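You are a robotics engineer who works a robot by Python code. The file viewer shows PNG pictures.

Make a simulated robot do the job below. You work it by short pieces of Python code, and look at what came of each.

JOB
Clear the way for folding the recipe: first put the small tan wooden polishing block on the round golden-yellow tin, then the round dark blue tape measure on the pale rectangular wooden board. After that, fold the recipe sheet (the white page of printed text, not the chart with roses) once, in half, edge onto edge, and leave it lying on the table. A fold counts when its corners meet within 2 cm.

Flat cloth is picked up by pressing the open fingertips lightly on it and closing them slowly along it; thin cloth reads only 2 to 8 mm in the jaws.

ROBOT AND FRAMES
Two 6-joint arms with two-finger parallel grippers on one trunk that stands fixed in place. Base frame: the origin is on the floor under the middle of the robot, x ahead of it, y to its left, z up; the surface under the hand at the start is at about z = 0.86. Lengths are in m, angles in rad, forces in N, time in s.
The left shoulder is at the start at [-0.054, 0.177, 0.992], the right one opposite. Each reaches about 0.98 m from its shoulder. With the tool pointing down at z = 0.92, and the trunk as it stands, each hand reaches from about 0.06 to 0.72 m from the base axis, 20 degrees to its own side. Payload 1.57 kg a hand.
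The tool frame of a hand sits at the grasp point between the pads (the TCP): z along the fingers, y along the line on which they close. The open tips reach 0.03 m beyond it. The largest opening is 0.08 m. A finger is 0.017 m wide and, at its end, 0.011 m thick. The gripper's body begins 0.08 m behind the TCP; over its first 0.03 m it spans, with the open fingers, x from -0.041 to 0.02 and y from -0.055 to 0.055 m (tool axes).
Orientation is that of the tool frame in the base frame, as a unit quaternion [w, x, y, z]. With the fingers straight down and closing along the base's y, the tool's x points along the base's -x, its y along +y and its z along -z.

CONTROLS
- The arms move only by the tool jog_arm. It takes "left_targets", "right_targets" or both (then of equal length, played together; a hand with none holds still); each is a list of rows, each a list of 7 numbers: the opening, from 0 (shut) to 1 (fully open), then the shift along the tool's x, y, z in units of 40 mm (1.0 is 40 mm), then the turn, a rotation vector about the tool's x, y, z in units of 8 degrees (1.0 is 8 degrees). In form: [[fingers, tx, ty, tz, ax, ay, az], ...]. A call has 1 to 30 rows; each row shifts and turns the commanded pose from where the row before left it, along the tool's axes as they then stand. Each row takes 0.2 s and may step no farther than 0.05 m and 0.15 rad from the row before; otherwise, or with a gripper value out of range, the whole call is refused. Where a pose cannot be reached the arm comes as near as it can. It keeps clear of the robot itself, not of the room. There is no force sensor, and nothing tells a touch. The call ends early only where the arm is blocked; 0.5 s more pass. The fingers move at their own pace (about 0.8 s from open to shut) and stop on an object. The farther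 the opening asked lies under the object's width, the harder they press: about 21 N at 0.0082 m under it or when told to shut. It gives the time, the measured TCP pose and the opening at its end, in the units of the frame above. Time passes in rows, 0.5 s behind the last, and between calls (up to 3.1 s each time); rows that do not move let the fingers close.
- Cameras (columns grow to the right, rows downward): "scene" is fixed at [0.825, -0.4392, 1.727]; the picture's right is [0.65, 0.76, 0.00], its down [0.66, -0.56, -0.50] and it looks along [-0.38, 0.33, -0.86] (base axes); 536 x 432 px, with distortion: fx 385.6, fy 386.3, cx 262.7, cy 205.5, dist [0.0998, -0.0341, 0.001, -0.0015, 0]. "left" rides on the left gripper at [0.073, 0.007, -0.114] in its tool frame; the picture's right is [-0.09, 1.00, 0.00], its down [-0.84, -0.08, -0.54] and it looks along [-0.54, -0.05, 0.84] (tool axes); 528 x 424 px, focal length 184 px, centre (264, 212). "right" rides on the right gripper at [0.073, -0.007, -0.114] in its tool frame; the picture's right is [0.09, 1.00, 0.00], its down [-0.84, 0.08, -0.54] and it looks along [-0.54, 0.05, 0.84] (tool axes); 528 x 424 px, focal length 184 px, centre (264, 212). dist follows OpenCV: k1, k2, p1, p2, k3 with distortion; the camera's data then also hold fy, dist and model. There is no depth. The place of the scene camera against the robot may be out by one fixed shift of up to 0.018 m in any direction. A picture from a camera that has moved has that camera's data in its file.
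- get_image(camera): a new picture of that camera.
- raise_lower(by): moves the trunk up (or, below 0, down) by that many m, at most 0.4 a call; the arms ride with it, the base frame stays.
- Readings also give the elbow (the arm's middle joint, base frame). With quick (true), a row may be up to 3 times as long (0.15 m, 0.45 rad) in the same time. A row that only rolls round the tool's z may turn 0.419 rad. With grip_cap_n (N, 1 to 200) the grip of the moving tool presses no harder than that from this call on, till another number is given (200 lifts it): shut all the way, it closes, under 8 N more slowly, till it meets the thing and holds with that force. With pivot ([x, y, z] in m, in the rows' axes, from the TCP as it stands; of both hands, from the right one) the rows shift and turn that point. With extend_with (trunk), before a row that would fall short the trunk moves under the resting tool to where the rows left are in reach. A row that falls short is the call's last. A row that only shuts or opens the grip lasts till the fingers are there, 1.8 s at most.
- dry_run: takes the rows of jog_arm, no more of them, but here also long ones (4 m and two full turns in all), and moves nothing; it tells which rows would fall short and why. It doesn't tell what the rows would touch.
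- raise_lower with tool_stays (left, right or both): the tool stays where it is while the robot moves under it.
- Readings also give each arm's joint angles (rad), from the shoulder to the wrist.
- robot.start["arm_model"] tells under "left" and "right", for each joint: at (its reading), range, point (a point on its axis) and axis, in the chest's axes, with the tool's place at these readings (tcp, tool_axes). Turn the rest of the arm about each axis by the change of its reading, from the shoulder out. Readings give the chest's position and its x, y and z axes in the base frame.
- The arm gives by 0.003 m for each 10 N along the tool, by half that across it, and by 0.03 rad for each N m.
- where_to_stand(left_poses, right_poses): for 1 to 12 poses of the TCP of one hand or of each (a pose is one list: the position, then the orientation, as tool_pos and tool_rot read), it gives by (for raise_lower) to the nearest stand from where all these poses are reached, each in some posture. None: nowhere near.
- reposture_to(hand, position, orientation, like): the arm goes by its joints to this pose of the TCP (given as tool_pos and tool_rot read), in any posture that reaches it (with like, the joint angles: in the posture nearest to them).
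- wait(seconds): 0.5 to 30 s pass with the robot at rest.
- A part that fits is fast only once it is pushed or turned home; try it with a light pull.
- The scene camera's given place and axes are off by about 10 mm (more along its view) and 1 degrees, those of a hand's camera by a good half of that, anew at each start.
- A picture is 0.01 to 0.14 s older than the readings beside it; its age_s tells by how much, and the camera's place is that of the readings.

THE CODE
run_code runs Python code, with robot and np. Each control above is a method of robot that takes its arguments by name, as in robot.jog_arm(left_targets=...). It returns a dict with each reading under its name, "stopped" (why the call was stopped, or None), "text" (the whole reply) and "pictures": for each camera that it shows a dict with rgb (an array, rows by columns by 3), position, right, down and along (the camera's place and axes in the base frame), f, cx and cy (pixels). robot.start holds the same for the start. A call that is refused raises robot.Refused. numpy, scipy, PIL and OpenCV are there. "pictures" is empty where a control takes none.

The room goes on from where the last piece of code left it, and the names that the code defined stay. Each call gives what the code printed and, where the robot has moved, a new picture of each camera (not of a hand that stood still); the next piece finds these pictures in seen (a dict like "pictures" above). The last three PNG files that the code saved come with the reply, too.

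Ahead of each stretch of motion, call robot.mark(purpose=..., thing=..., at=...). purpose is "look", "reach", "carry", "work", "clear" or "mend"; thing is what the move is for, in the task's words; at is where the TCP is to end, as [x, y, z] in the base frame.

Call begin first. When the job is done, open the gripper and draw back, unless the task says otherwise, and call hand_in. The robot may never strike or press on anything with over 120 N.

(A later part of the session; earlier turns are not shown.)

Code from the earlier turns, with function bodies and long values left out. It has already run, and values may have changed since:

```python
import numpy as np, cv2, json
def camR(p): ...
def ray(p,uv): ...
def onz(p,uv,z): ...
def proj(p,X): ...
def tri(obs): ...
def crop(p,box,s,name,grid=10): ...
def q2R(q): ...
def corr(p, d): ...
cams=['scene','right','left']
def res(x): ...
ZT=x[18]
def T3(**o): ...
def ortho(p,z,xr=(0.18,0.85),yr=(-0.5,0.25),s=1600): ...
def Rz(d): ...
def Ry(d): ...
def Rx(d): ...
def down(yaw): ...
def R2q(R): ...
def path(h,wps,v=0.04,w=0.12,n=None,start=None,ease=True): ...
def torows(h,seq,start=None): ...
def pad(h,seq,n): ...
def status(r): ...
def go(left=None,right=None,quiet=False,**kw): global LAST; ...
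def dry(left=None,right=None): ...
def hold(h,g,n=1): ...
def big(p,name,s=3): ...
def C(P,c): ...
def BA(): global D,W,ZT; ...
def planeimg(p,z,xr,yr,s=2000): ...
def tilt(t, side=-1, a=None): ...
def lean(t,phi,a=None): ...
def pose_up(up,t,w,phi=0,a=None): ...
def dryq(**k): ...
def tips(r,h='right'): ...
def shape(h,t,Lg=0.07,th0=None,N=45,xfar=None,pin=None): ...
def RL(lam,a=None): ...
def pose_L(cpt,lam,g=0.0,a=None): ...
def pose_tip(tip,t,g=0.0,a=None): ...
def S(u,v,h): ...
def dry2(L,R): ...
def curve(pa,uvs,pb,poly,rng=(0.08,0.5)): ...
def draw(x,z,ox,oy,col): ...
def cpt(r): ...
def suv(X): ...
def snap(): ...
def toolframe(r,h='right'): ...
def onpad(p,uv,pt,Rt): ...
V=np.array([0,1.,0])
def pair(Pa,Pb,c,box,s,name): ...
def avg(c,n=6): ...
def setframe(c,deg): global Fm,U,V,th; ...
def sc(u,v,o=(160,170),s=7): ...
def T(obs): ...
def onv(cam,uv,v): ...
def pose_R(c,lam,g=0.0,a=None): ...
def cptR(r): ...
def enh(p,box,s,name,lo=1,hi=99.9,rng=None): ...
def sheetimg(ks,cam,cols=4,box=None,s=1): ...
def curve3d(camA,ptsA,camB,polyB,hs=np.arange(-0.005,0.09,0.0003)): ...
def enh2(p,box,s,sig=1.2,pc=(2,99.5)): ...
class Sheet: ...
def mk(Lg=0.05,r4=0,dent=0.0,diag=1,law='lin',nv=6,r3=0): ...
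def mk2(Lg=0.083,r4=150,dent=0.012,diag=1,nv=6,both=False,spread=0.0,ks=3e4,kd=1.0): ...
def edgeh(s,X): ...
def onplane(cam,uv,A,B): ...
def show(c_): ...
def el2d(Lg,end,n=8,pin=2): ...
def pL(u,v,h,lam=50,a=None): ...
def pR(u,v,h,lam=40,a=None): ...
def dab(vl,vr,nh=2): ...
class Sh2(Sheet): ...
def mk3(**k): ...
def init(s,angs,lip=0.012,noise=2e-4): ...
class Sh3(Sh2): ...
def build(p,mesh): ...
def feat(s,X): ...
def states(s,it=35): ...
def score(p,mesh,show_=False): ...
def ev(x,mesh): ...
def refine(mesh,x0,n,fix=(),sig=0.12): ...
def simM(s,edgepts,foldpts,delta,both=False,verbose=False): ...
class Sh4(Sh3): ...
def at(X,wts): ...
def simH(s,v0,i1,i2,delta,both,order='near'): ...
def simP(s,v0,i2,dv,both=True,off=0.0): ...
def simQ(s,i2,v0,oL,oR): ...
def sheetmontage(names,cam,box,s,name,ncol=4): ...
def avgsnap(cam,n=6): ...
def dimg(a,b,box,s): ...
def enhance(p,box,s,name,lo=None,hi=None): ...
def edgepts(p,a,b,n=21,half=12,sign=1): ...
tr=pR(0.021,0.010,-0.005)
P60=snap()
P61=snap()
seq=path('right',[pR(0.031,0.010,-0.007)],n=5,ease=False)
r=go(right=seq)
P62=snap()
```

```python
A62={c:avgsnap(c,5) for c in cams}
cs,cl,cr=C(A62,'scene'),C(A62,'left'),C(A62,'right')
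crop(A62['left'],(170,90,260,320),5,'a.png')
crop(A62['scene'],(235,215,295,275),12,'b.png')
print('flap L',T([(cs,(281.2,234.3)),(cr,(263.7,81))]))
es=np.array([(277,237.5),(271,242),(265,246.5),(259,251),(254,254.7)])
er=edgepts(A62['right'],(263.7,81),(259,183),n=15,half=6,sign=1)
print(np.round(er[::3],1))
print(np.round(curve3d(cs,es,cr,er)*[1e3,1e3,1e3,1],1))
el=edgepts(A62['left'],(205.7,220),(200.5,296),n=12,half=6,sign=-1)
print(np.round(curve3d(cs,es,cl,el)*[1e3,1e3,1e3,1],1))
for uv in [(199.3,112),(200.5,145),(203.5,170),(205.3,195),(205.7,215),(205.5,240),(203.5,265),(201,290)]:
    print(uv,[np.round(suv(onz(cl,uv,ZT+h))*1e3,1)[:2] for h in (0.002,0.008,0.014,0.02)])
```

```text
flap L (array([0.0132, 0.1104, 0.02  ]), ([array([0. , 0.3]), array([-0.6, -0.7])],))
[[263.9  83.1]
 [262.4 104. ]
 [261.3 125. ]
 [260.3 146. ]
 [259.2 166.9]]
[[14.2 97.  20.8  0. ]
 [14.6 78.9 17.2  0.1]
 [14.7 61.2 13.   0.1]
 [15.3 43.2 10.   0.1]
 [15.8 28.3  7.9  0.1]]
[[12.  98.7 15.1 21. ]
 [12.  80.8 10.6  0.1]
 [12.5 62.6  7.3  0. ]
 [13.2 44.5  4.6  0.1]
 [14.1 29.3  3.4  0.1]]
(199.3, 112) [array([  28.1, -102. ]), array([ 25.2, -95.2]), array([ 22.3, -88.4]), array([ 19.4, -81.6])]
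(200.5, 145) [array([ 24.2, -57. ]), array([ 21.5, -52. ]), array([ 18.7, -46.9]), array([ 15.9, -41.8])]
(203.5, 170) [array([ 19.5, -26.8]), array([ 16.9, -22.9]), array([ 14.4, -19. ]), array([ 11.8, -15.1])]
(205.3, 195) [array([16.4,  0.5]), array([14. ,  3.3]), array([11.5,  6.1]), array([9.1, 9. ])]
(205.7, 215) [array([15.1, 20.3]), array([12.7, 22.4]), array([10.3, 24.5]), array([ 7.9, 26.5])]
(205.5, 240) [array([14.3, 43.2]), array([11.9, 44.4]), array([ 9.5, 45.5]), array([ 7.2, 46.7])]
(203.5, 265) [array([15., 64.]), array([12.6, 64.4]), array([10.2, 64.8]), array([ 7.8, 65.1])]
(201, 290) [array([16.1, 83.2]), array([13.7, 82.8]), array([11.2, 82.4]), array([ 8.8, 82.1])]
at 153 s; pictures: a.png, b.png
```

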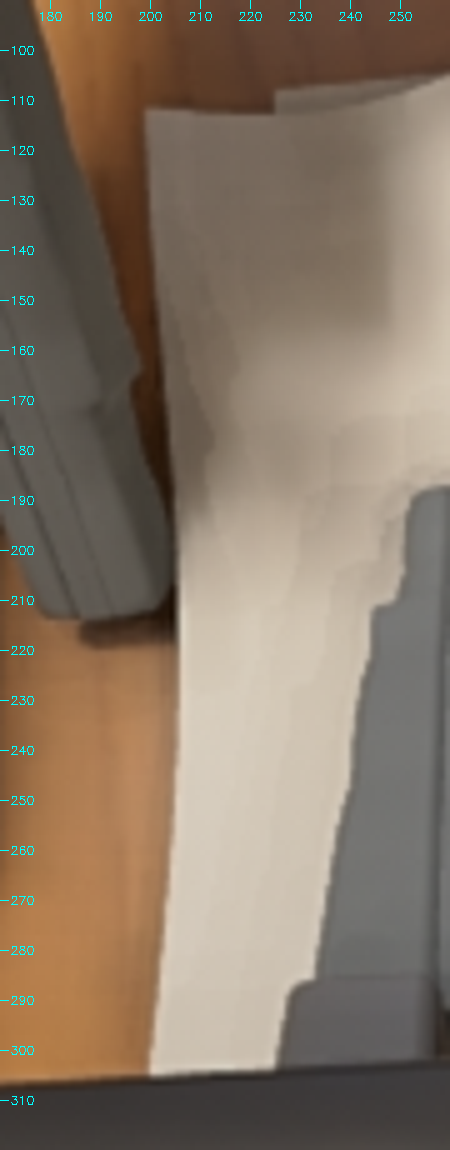

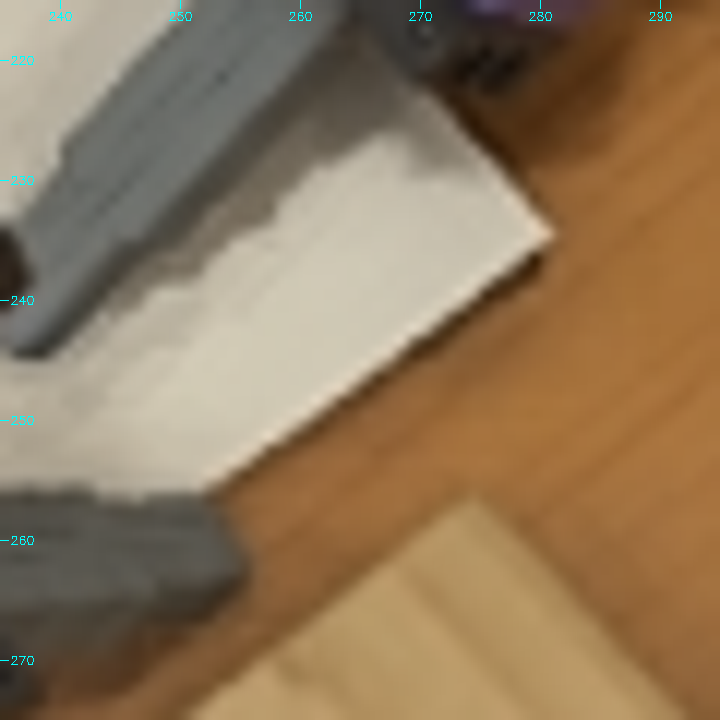

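```python
tl=pL(-0.060,0.020,0.046); tr=pR(-0.020,-0.085,0.060)
Ls=hold('left',0.0,2)+path('left',[pL(-0.040,0.012,0.003),pL(-0.048,0.012,0.011),pL(-0.058,0.012,0.020),pL(-0.060,0.013,0.030),tl],n=22,ease=False)
Rs=path('right',[pR(0.028,0.009,0.012),pR(0.022,-0.010,0.040),tr],n=12)
dry2(Ls,pad('right',Rs,len(Ls)))
robot.mark(purpose="work",thing="recipe sheet: let the folded half settle edge on edge",at=[float(x) for x in tl[0]])
r=go(left=Ls,right=Rs)
print(suv(cptR(r)), suv(cpt(r)))
P63=snap()
crop(P63['scene'],(160,170,300,300),6,'a.png')
crop(P63['left'],(140,60,400,320),4,'b.png')
crop(P63['right'],(130,20,390,280),4,'c.png')
```

```text
left pos [ 0.4497 -0.1953  0.9313] err [-0.4  1.4 -0.5] rot err [-0.12 -0.01 -0.07] w 0.0001 q [-0.384, 0.503, 0.0, 2.053, 0.827, 1.272, 1.648]
right pos [ 0.4767 -0.3358  0.9488] err [ 1.2 -0.4  0.4] rot err [-0.04 -0.27 -0.03] w 0.0 q [0.546, 0.538, 0.0, 1.887, 0.705, 1.751, 1.143]
t 159.2 stopped None chest [-0.0835, -0.0, 0.9965]
[-0.0186 -0.0852  0.0604] [-0.0605  0.0213  0.0455]
at 159 s; pictures: scene, right, left, a.png, b.png, c.png
```

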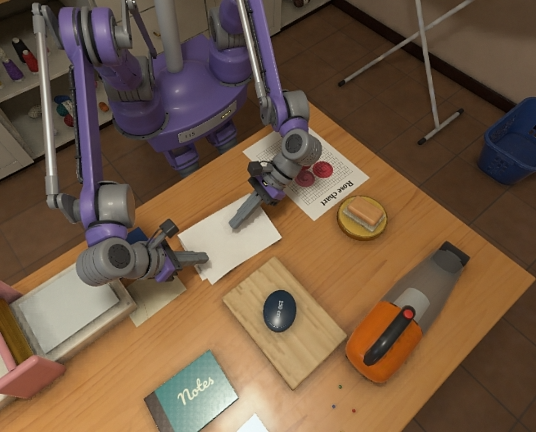

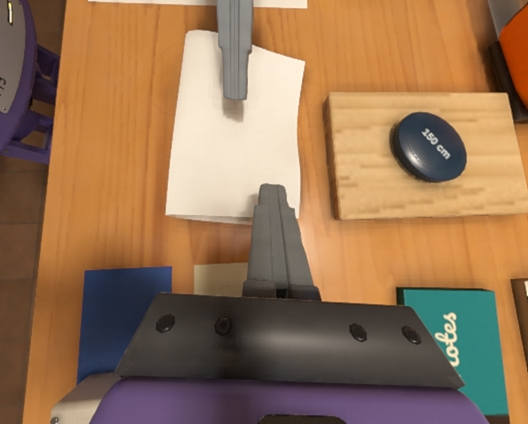

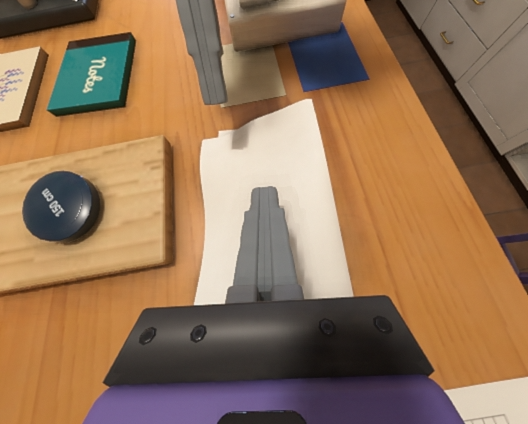

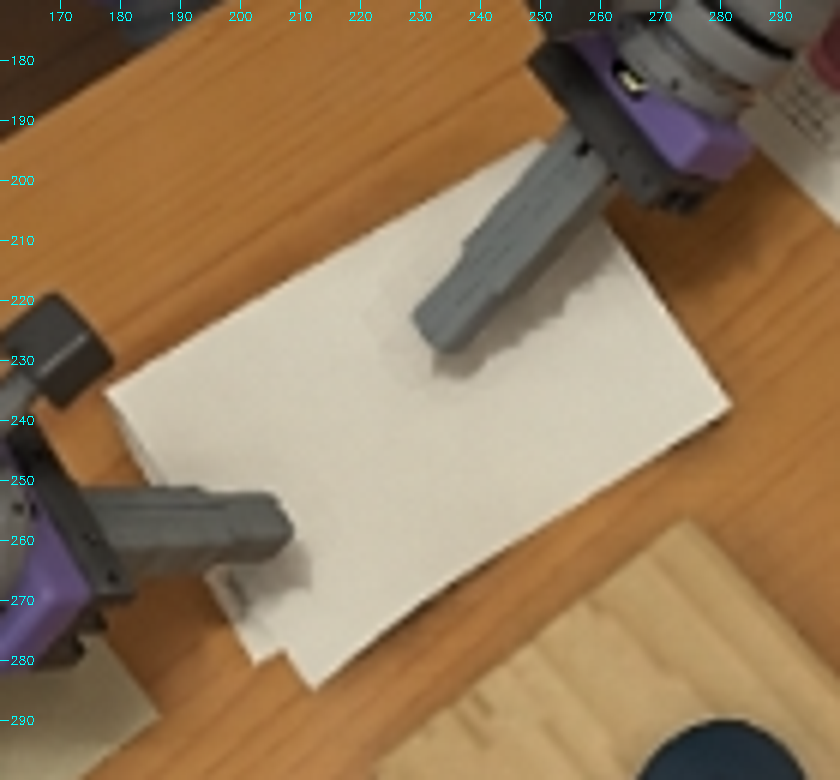

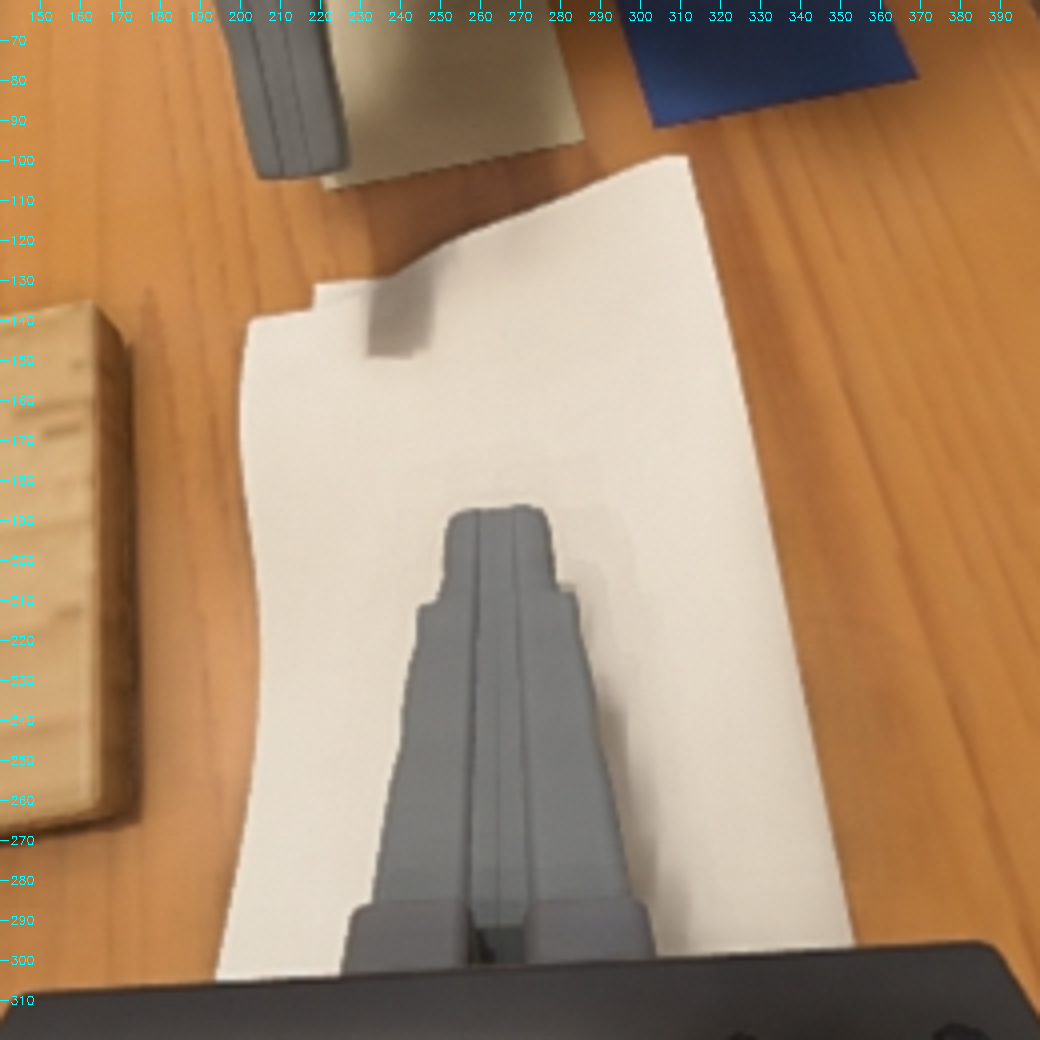

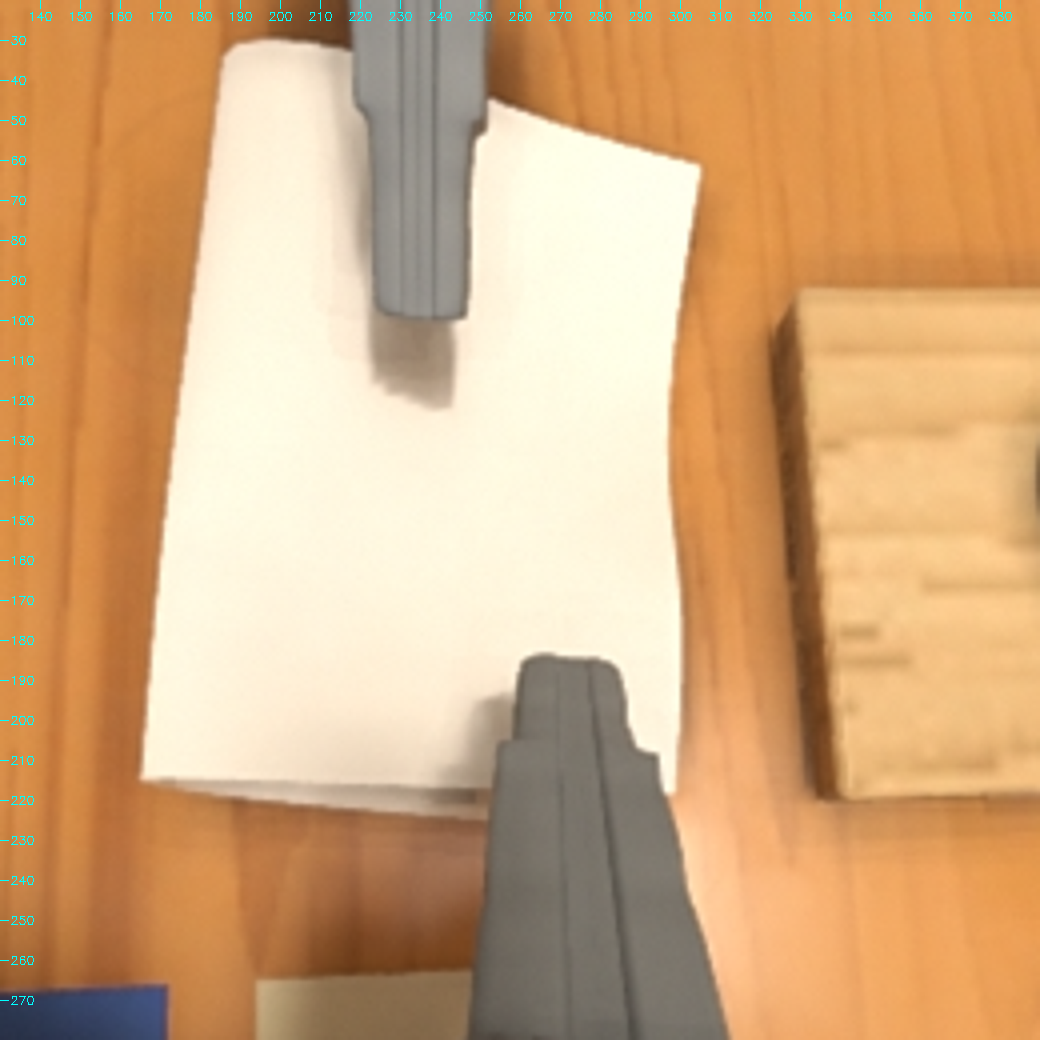

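```python
A63={c:avgsnap(c,6) for c in cams}
cs,cl,cr=C(A63,'scene'),C(A63,'left'),C(A63,'right')
print('fold R',T([(cs,(177.5,235.3)),(cl,(312,99)),(cr,(165.3,215))]))
print('fold L',T([(cs,(249.5,193.3)),(cr,(186,34))]))
print('flap R',T([(cs,(212.5,285)),(cl,(202.5,139.5)),(cr,(299,218))]))
print('bot R',T([(cs,(202.3,280.7)),(cl,(218.5,131))]))
print('flap L',T([(cs,(282,237.5)),(cr,(305.3,61))]))
es=edgepts(A63['scene'],(212.5,285),(282,237.5),n=21,half=8,sign=-1)
er=edgepts(A63['right'],(299,216),(305.3,61),n=40,half=7,sign=-1)
el=edgepts(A63['left'],(202.5,139.5),(195,302),n=40,half=12,sign=-1)
print(np.round(np.c_[curve3d(cs,es,cr,er),curve3d(cs,es,cl,el)]*[1e3,1e3,1e3,1,1e3,1e3,1e3,1],1))
def onvv(c,p,vv):
    o=np.array(c['position']); d=ray(c,p); return suv(o+d*((vv-suv(o)[1])/(d@V)))
print(np.round(np.array([onvv(cr,p,0.111) for p in [(305.3,61),(280,53.5),(252,44.5),(217,32.5),(205,30.5),(195,30),(189,31),(186,34)]])*1e3))
pr=[(202.5,139.5),(218,137.5),(238,129),(252,120.5),(275,112),(295,104),(305,99.5),(312,99)]
print(np.round(np.array([onvv(cl,p,vv) for p,vv in zip(pr,np.linspace(-0.092,-0.100,len(pr)))])*1e3))
enhance(A63['scene'],(160,170,300,300),6,'b.png')
enhance(A63['right'],(150,10,330,240),4,'c.png')
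crop(A63['left'],(190,85,330,160),8,'a.png')
```

```text
fold R (array([-0.119 , -0.1024,  0.0361]), ([array([ 0., -0.]), array([-1. ,  0.6]), array([-1.3,  0.1])],))
fold L (array([-0.124 ,  0.1066,  0.0336]), ([array([0.1, 0.2]), array([-0.4, -0.3])],))
flap R (array([ 0.0223, -0.092 ,  0.001 ]), ([array([-0.2, -0.1]), array([-1.4,  0.3]), array([-1.3,  0.3])],))
bot R (array([-0.0006, -0.1061, -0.0015]), ([array([0.1, 0. ]), array([ 0.1, -0.1])],))
flap L (array([0.0194, 0.1085, 0.0156]), ([array([-0. ,  0.2]), array([-0.2, -0.3])],))
[[ 19.4 -87.5  -5.3   3.3  21.5 -88.    0.1   0.1]
 [ 19.1 -78.6  -2.6   0.1  21.1 -79.1   2.8   0.2]
 [ 22.2 -70.6  10.    0.1  20.4 -70.1   5.2   0.1]
 [ 21.5 -61.6  11.8   0.1  19.7 -61.1   7.3   0.1]
 [ 21.  -52.4  12.4   0.2  19.3 -51.8   7.9   0.1]
 [ 20.4 -43.3  13.9   0.1  18.5 -42.6   8.8   0.1]
 [ 19.8 -33.8  13.3   0.   17.8 -33.    8.2   0. ]
 [ 18.7 -24.   11.8   0.1  16.8 -23.2   6.7   0.1]
 [ 17.9 -14.2  10.    0.   15.8 -13.2   4.6   0.1]
 [ 17.   -4.1   7.6   0.2  14.9  -3.1   2.2   0.1]
 [ 16.2   6.1   5.5   0.1  14.3   7.1   0.4   0.1]
 [ 16.2  16.1   4.6   0.1  14.   17.3  -1.1   0.1]
 [ 15.9  26.4   3.1   0.1  13.9  27.5  -2.3   0.1]
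 [ 16.1  36.4   2.8   0.   14.2  37.6  -2.3   0.1]
 [ 16.2  46.1   4.3   0.2  14.1  47.5  -1.4   0.1]
 [ 16.4  56.3   4.    0.1  14.5  57.6  -1.1   0.2]
 [ 16.8  66.    6.1   0.   14.8  67.3   1.    0.1]
 [ 17.5  75.7   7.9   0.   15.4  77.2   2.5   0. ]
 [ 18.2  85.1  10.9   0.1  16.   86.8   5.2   0.2]
 [ 19.1  95.   12.4   0.1  16.9  96.7   6.7   0.1]
 [ 19.5 104.6  14.8   0.3  17.4 106.3   9.4   5.4]]
[[  20.  111.   13.]
 [ -13.  111.   19.]
 [ -48.  111.   26.]
 [ -88.  111.   35.]
 [-102.  111.   36.]
 [-113.  111.   35.]
 [-121.  111.   33.]
 [-125.  111.   30.]]
[[  20.  -92.    1.]
 [  -1.  -93.    1.]
 [ -30.  -94.   11.]
 [ -49.  -95.   22.]
 [ -77.  -97.   30.]
 [-100.  -98.   37.]
 [-111.  -99.   40.]
 [-119. -100.   39.]]
at 159 s; pictures: b.png, c.png, a.png
```

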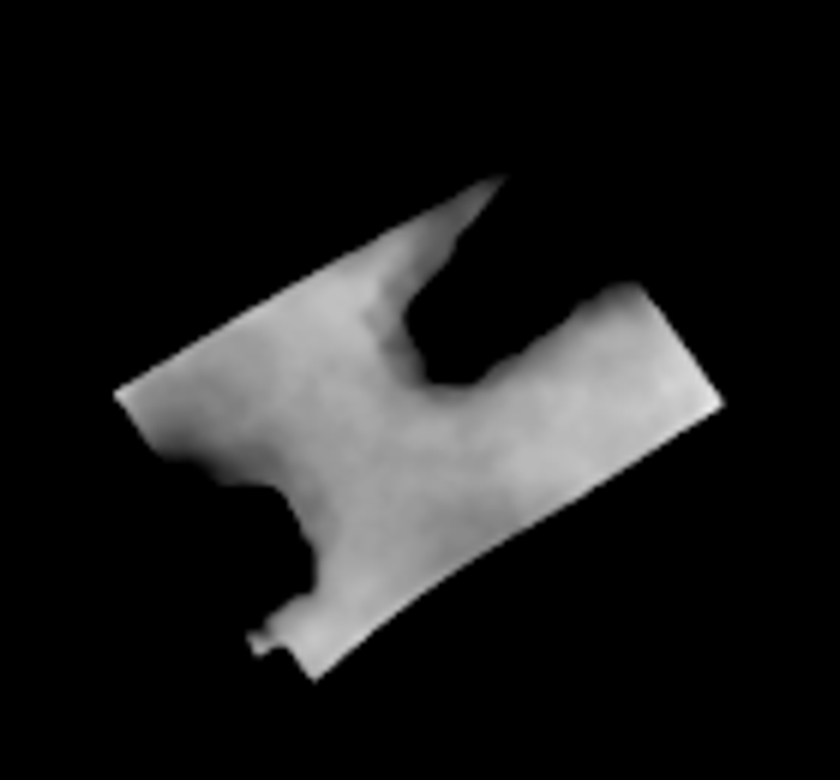

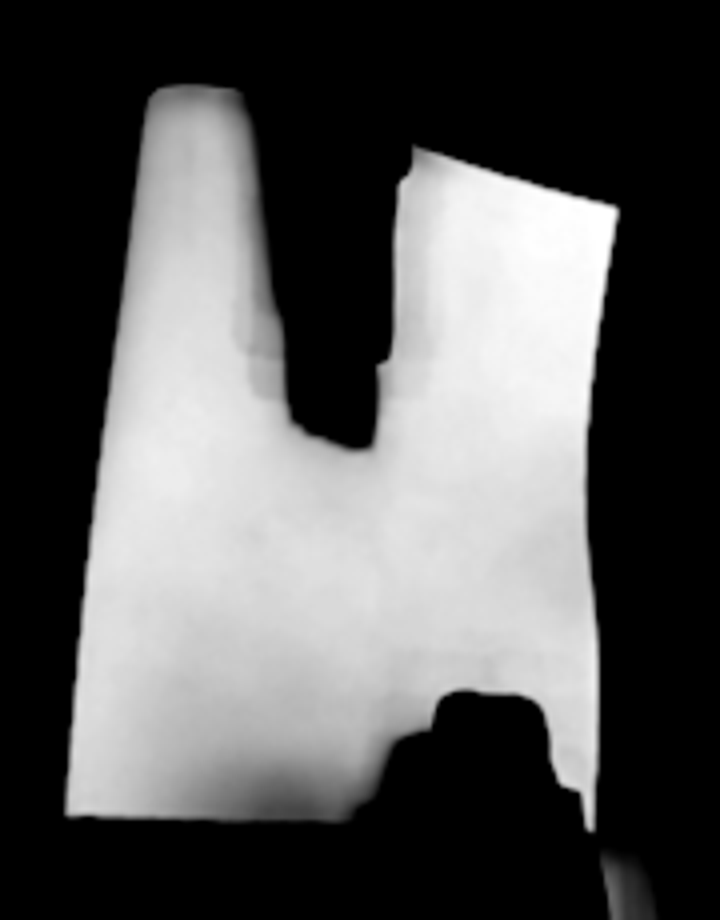

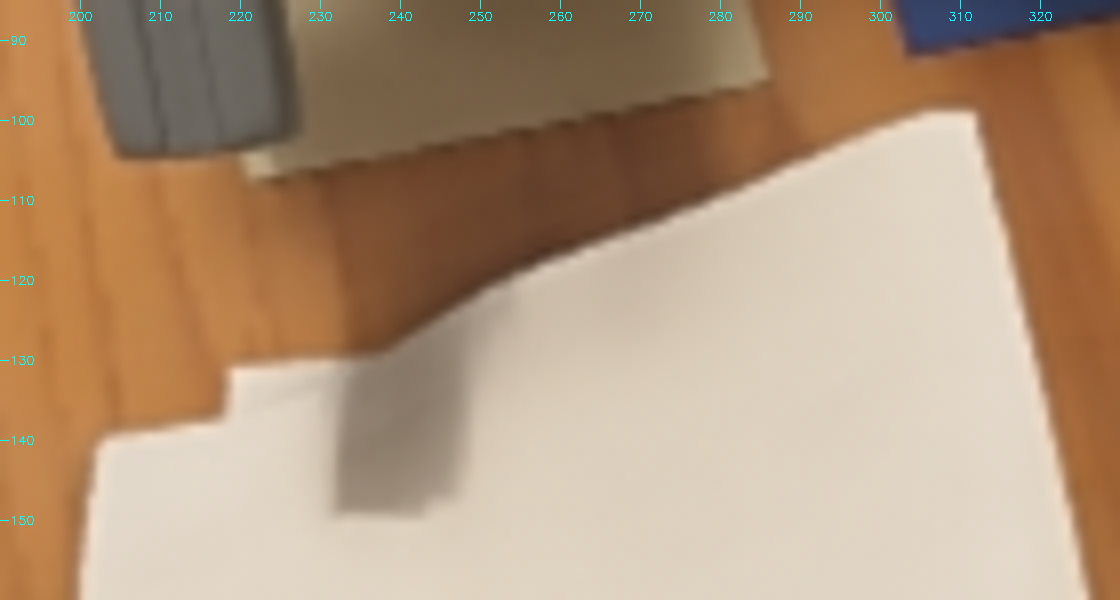

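```python
tl=pL(0.019,0.086,-0.006); tr=pR(0.021,-0.070,-0.006)
Ls=path('left',[pL(-0.015,0.060,0.045),pL(0.016,0.084,0.028),pL(0.019,0.086,0.008),pL(0.019,0.086,0.001),tl],n=14)
Rs=path('right',[pR(0.008,-0.075,0.045),pR(0.020,-0.070,0.022),pR(0.021,-0.070,0.008),pR(0.021,-0.070,0.001),tr],n=14)
dry2(Ls,Rs)
robot.mark(purpose="mend",thing="recipe sheet: smooth the flap's edge sideways",at=[float(x) for x in tr[0]])
r=go(left=Ls,right=Rs)
print(suv(cptR(r)), suv(cpt(r)))
P64=snap()
crop(P64['scene'],(160,170,300,300),6,'a.png')
crop(P64['left'],(200,10,460,270),4,'b.png')
crop(P64['right'],(60,0,320,260),4,'c.png')
```

```text
left pos [ 0.5357 -0.1378  0.8867] err [0.1 1.6 6.9] rot err [-0.99 -0.04  0.15] w 0.0001 q [-0.237, 0.737, 0.0, 2.019, 0.866, 1.379, 1.548]
right pos [ 0.519  -0.3262  0.8891] err [ 1.2 -1.3  6.7] rot err [ 0.38 -0.52 -0.12] w 0.0 q [0.492, 0.709, 0.0, 1.96, 0.721, 1.716, 1.187]
t 162.3 stopped None chest [-0.0847, 0.0006, 0.997]
[ 0.0226 -0.071   0.0008] [0.019  0.0872 0.0012]
at 163 s; pictures: scene, right, left, a.png, b.png, c.png
```

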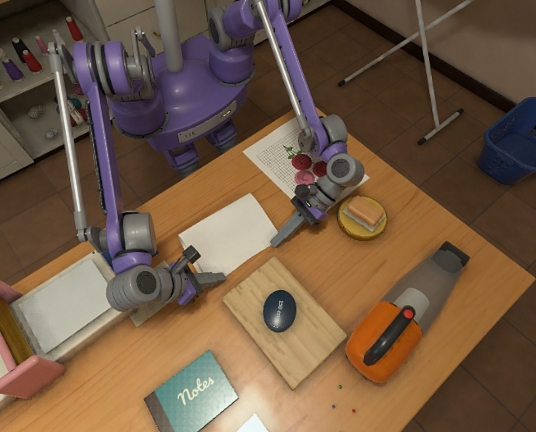

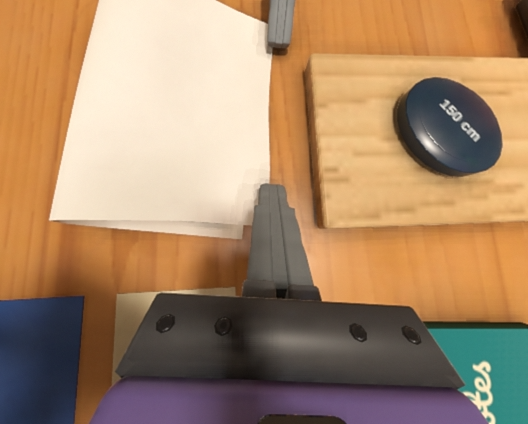

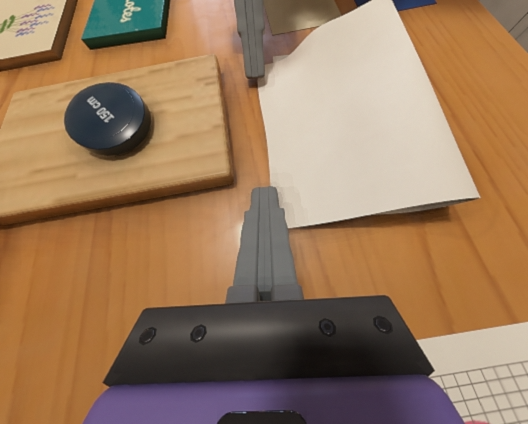

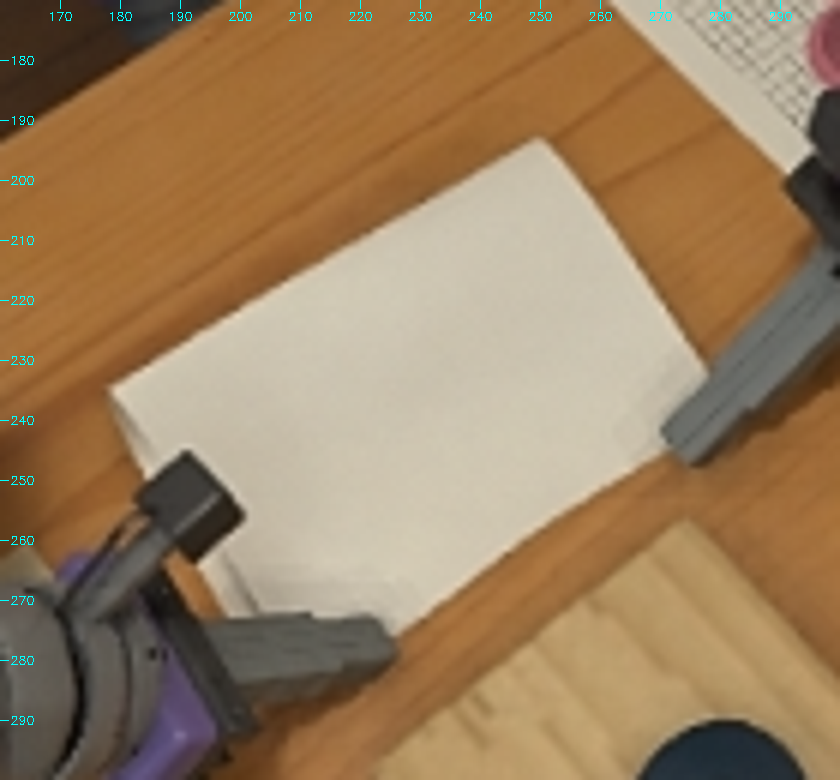

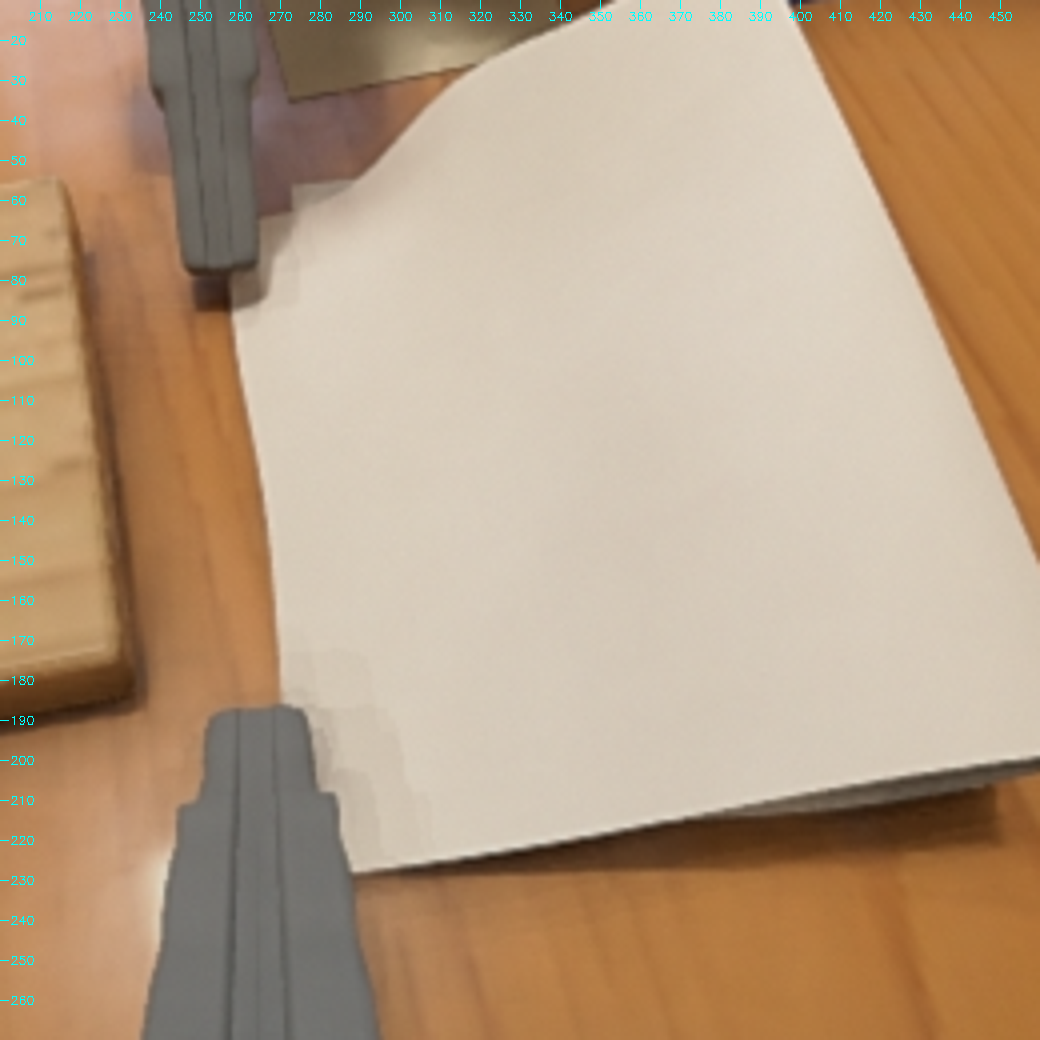

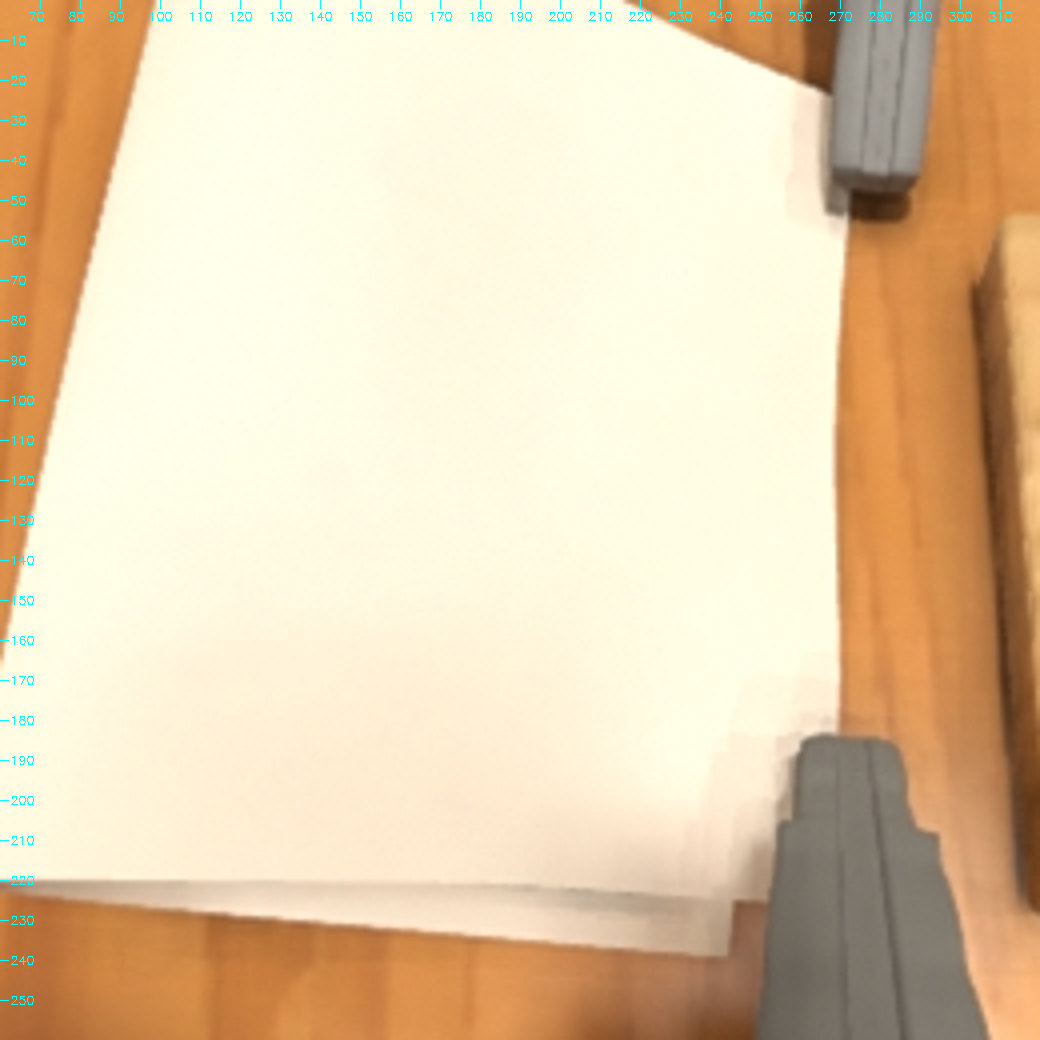

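```python
r=go(left=path('left',[pL(0.018,0.091,-0.006)],n=8,ease=False),right=path('right',[pR(0.020,-0.084,-0.006)],n=8,ease=False))
print(suv(cptR(r)), suv(cpt(r)))
P65=snap()
crop(P65['scene'],(160,170,300,300),6,'a.png')
crop(P65['left'],(200,10,460,270),4,'b.png')
crop(P65['right'],(60,0,320,260),4,'c.png')
```

```text
left pos [ 0.5353 -0.136   0.885 ] err [ 0.1 -1.6  5.2] rot err [-1.61 -0.11  0.11] w 0.0001 q [-0.234, 0.735, 0.0, 2.026, 0.878, 1.381, 1.541]
right pos [ 0.5162 -0.3334  0.8886] err [0.9 5.3 6.2] rot err [ 1.44 -0.45  0.01] w 0.0 q [0.51, 0.724, 0.0, 1.957, 0.737, 1.738, 1.175]
t 164.4 stopped None chest [-0.0852, 0.0012, 0.9969]
[ 0.0204 -0.0779  0.0005] [ 0.0185  0.0887 -0.0003]
at 165 s; pictures: scene, right, a.png, b.png, c.png
```

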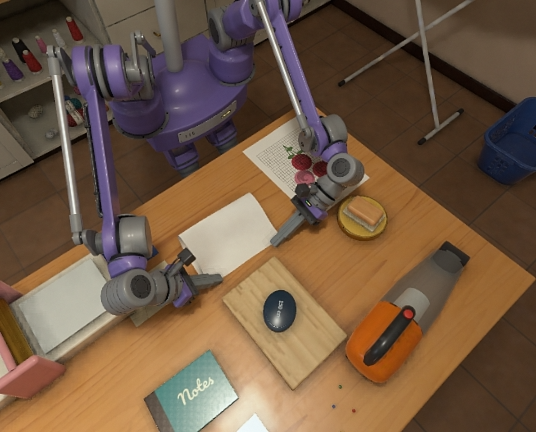

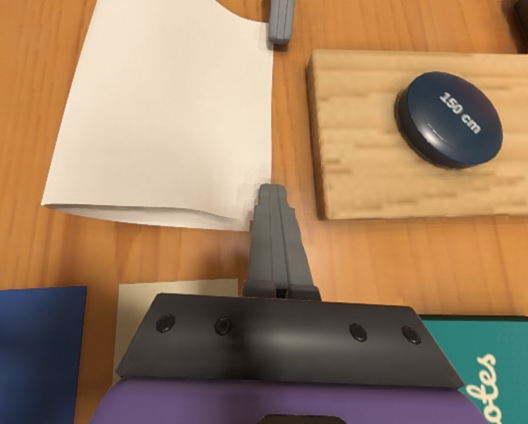

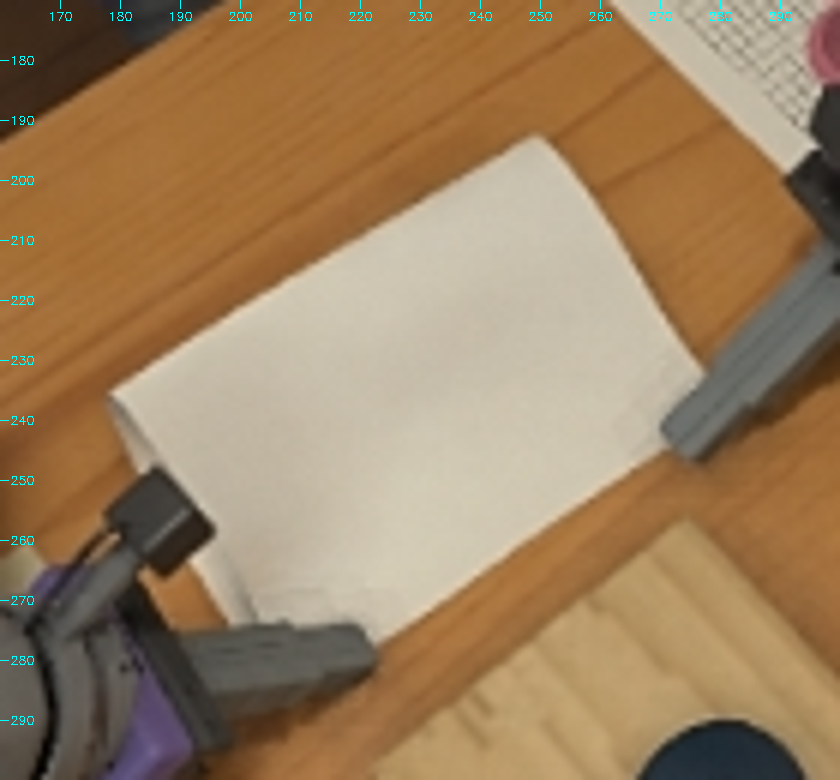

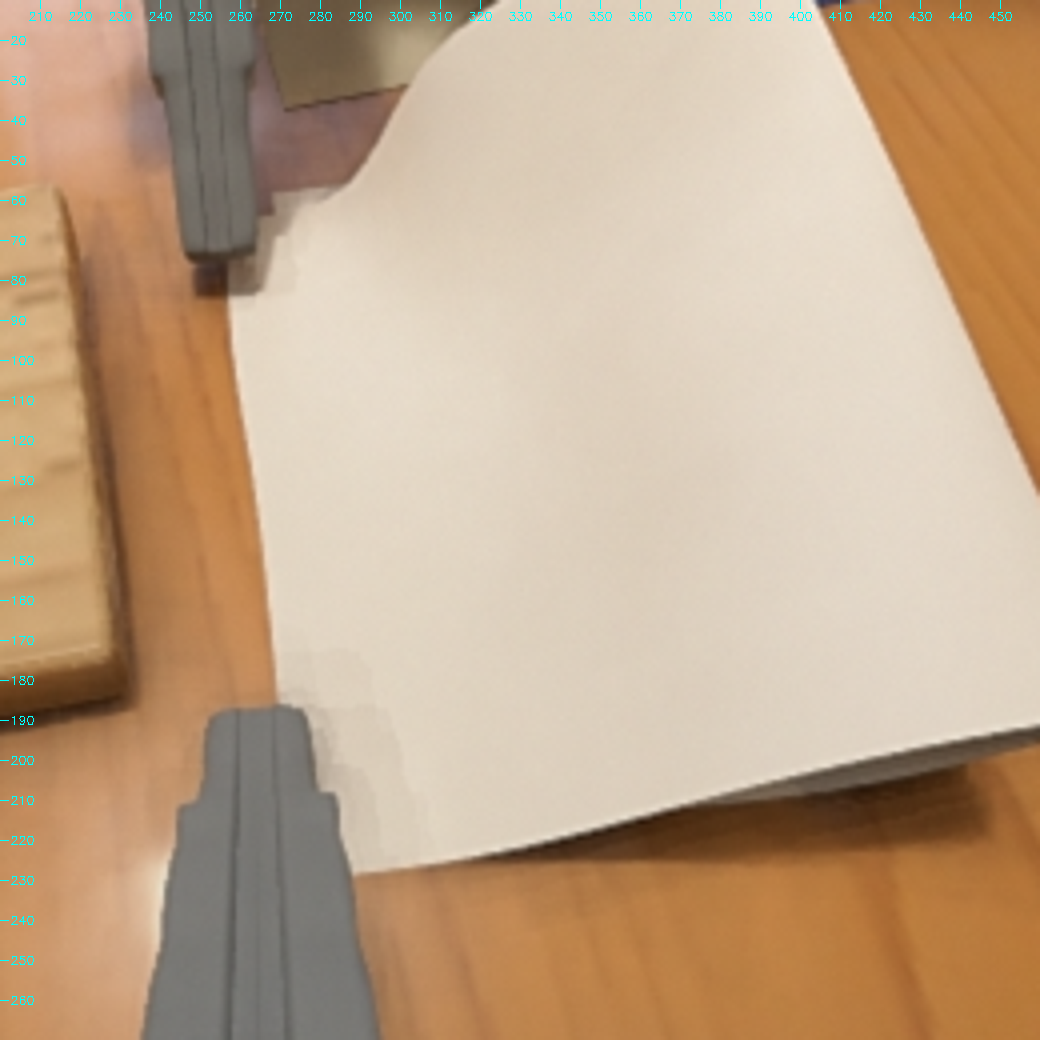

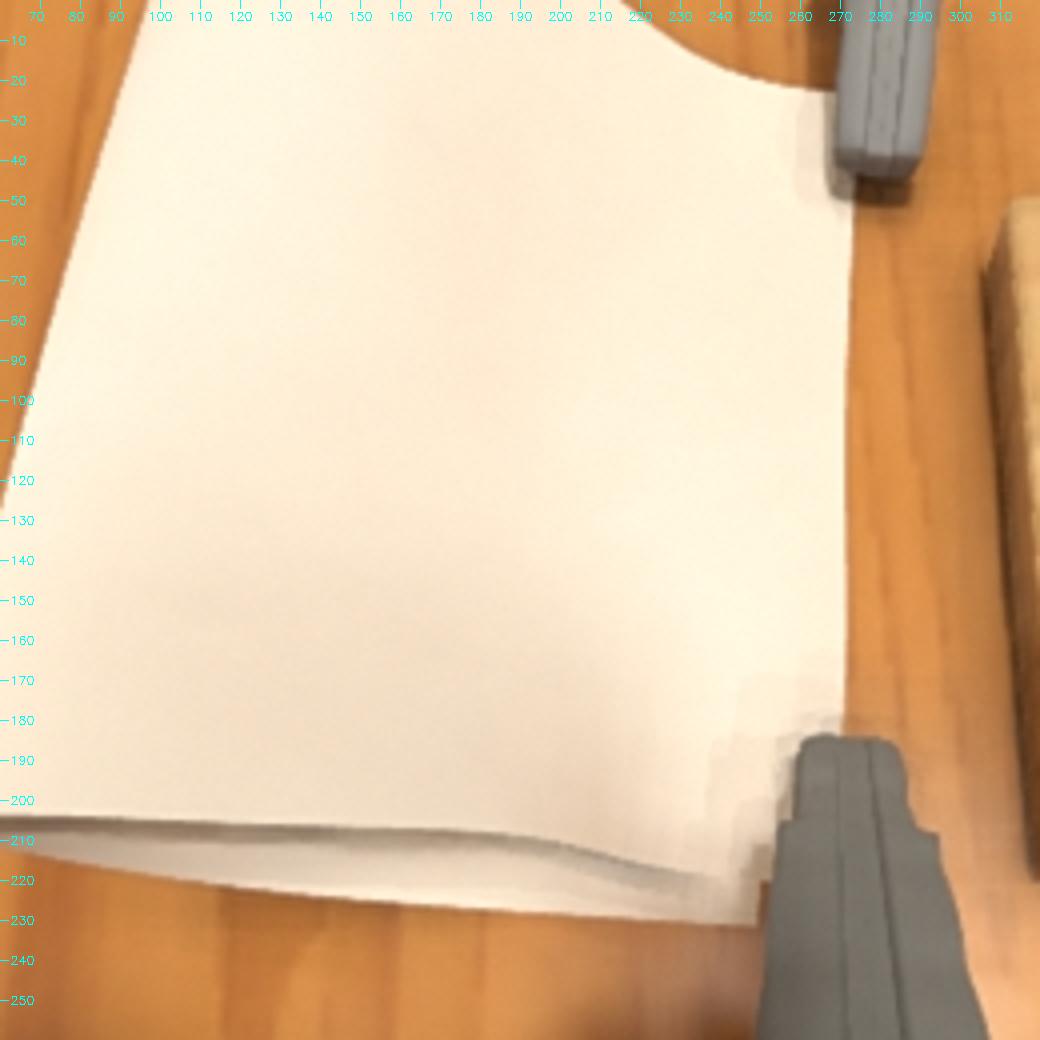

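```python
for nm,P,pts in (('64',P64,dict(fR_r=(251,225),bR_r=(242,239),bR_r2=(243,226),fL_r=(267,23.5),fL_l=(288,228.5),fR_l=(265,64),bR_l=(273,56),e_r=[(269.5,183),(269,120),(272,55)],e_l=[(270,185),(266,135),(258,88)])),
                 ('65',P65,dict(fR_r=(251,220),bR_r=(248.7,231.3),bR_r2=(249.5,221),fL_r=(268,23),fL_l=(288,228.5),fR_l=(265,63.5),bR_l=(268,58),e_r=[(271,183),(271.5,120),(273.5,52)],e_l=[(269,185),(264.5,135),(257,85)]))):
    cl,cr=C(P,'left'),C(P,'right'); print(nm)
    for k,v in pts.items():
        c=cr if '_r' in k else cl
        print('  ',k,np.round([suv(onz(c,p,ZT+0.001))[:2]*1e3 for p in (v if isinstance(v,list) else [v])],1).tolist())
cs,cl,cr=C(P65,'scene'),C(P65,'left'),C(P65,'right')
print('fold R',T([(cs,(177.7,235.5)),(cr,(41.5,205))]))
big(P65['left'],'a.png',2); big(P65['right'],'b.png',2)
```

```text
64
   fR_r [[7.6, -91.9]]
   bR_r [[0.8, -104.4]]
   bR_r2 [[0.8, -93.3]]
   fL_r [[8.6, 114.1]]
   fL_l [[1.9, 112.7]]
   fR_l [[9.7, -92.0]]
   bR_l [[-0.9, -104.3]]
   e_r [[21.4, -53.1], [17.2, 8.1], [15.9, 78.2]]
   e_l [[14.5, 70.1], [14.8, 12.8], [20.0, -54.0]]
65
   fR_r [[5.5, -95.2]]
   bR_r [[4.3, -105.2]]
   bR_r2 [[4.2, -96.2]]
   fL_r [[6.9, 114.2]]
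   fL_l [[-0.2, 113.3]]
   fR_l [[7.1, -94.9]]
   bR_l [[2.9, -104.1]]
   e_r [[21.0, -60.1], [17.5, 2.8], [14.8, 79.3]]
   e_l [[13.3, 70.5], [14.1, 12.5], [18.6, -60.2]]
fold R (array([-0.1055, -0.1028,  0.0587]), ([array([ 0.5, -0.2]), array([-0.6,  2.1])],))
at 165 s; pictures: a.png, b.png
```

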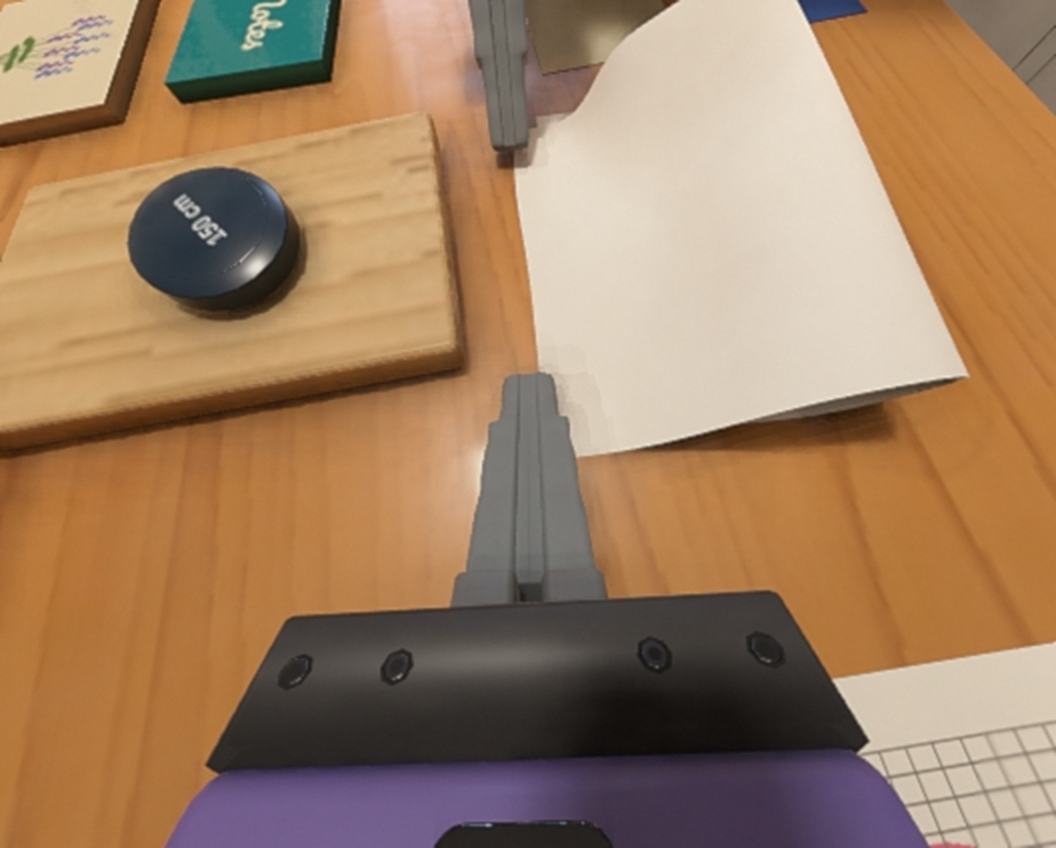

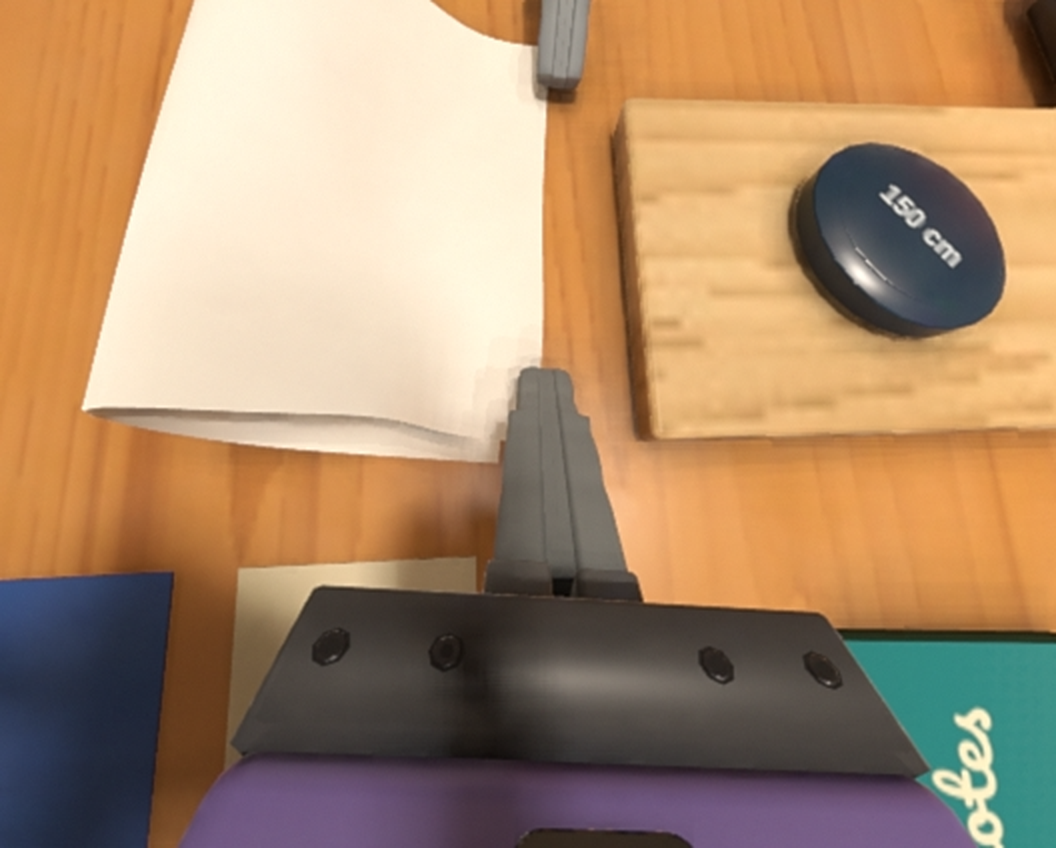

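```python
tl=pL(-0.010,0.095,0.055); tr=pR(-0.010,-0.090,0.055)
Ls=path('left',[pL(0.017,0.088,0.000),pL(0.015,0.088,0.006),pL(0.014,0.089,0.016),pL(0.010,0.092,0.034),tl],n=18)
Rs=path('right',[pR(0.017,-0.077,0.000),pR(0.015,-0.077,0.006),pR(0.014,-0.078,0.016),pR(0.010,-0.084,0.034),tr],n=18)
robot.mark(purpose="clear",thing="recipe sheet: let go of the flap's edge",at=[float(x) for x in tr[0]])
r=go(left=Ls,right=Rs)
print(suv(cptR(r)), suv(cpt(r)))
P66=snap()
crop(P66['scene'],(160,170,300,300),6,'a.png')
crop(P66['left'],(170,10,430,270),4,'b.png')
crop(P66['right'],(100,0,360,260),4,'c.png')
```

```text
left pos [ 0.5098 -0.127   0.9402] err [ 2.1  0.4 -0.6] rot err [-0.04 -0.01 -0.25] w 0.0001 q [-0.236, 0.569, 0.0, 1.953, 0.852, 1.382, 1.546]
right pos [ 0.4864 -0.342   0.9431] err [ 1.5 -0.5 -0.3] rot err [-0.09 -0.22  0.07] w 0.0 q [0.546, 0.574, 0.0, 1.878, 0.705, 1.751, 1.143]
t 168.6 stopped None chest [-0.0837, 0.0004, 0.9965]
[-0.0083 -0.0904  0.0546] [-0.0081  0.0956  0.0544]
at 169 s; pictures: scene, right, left, a.png, b.png, c.png
```

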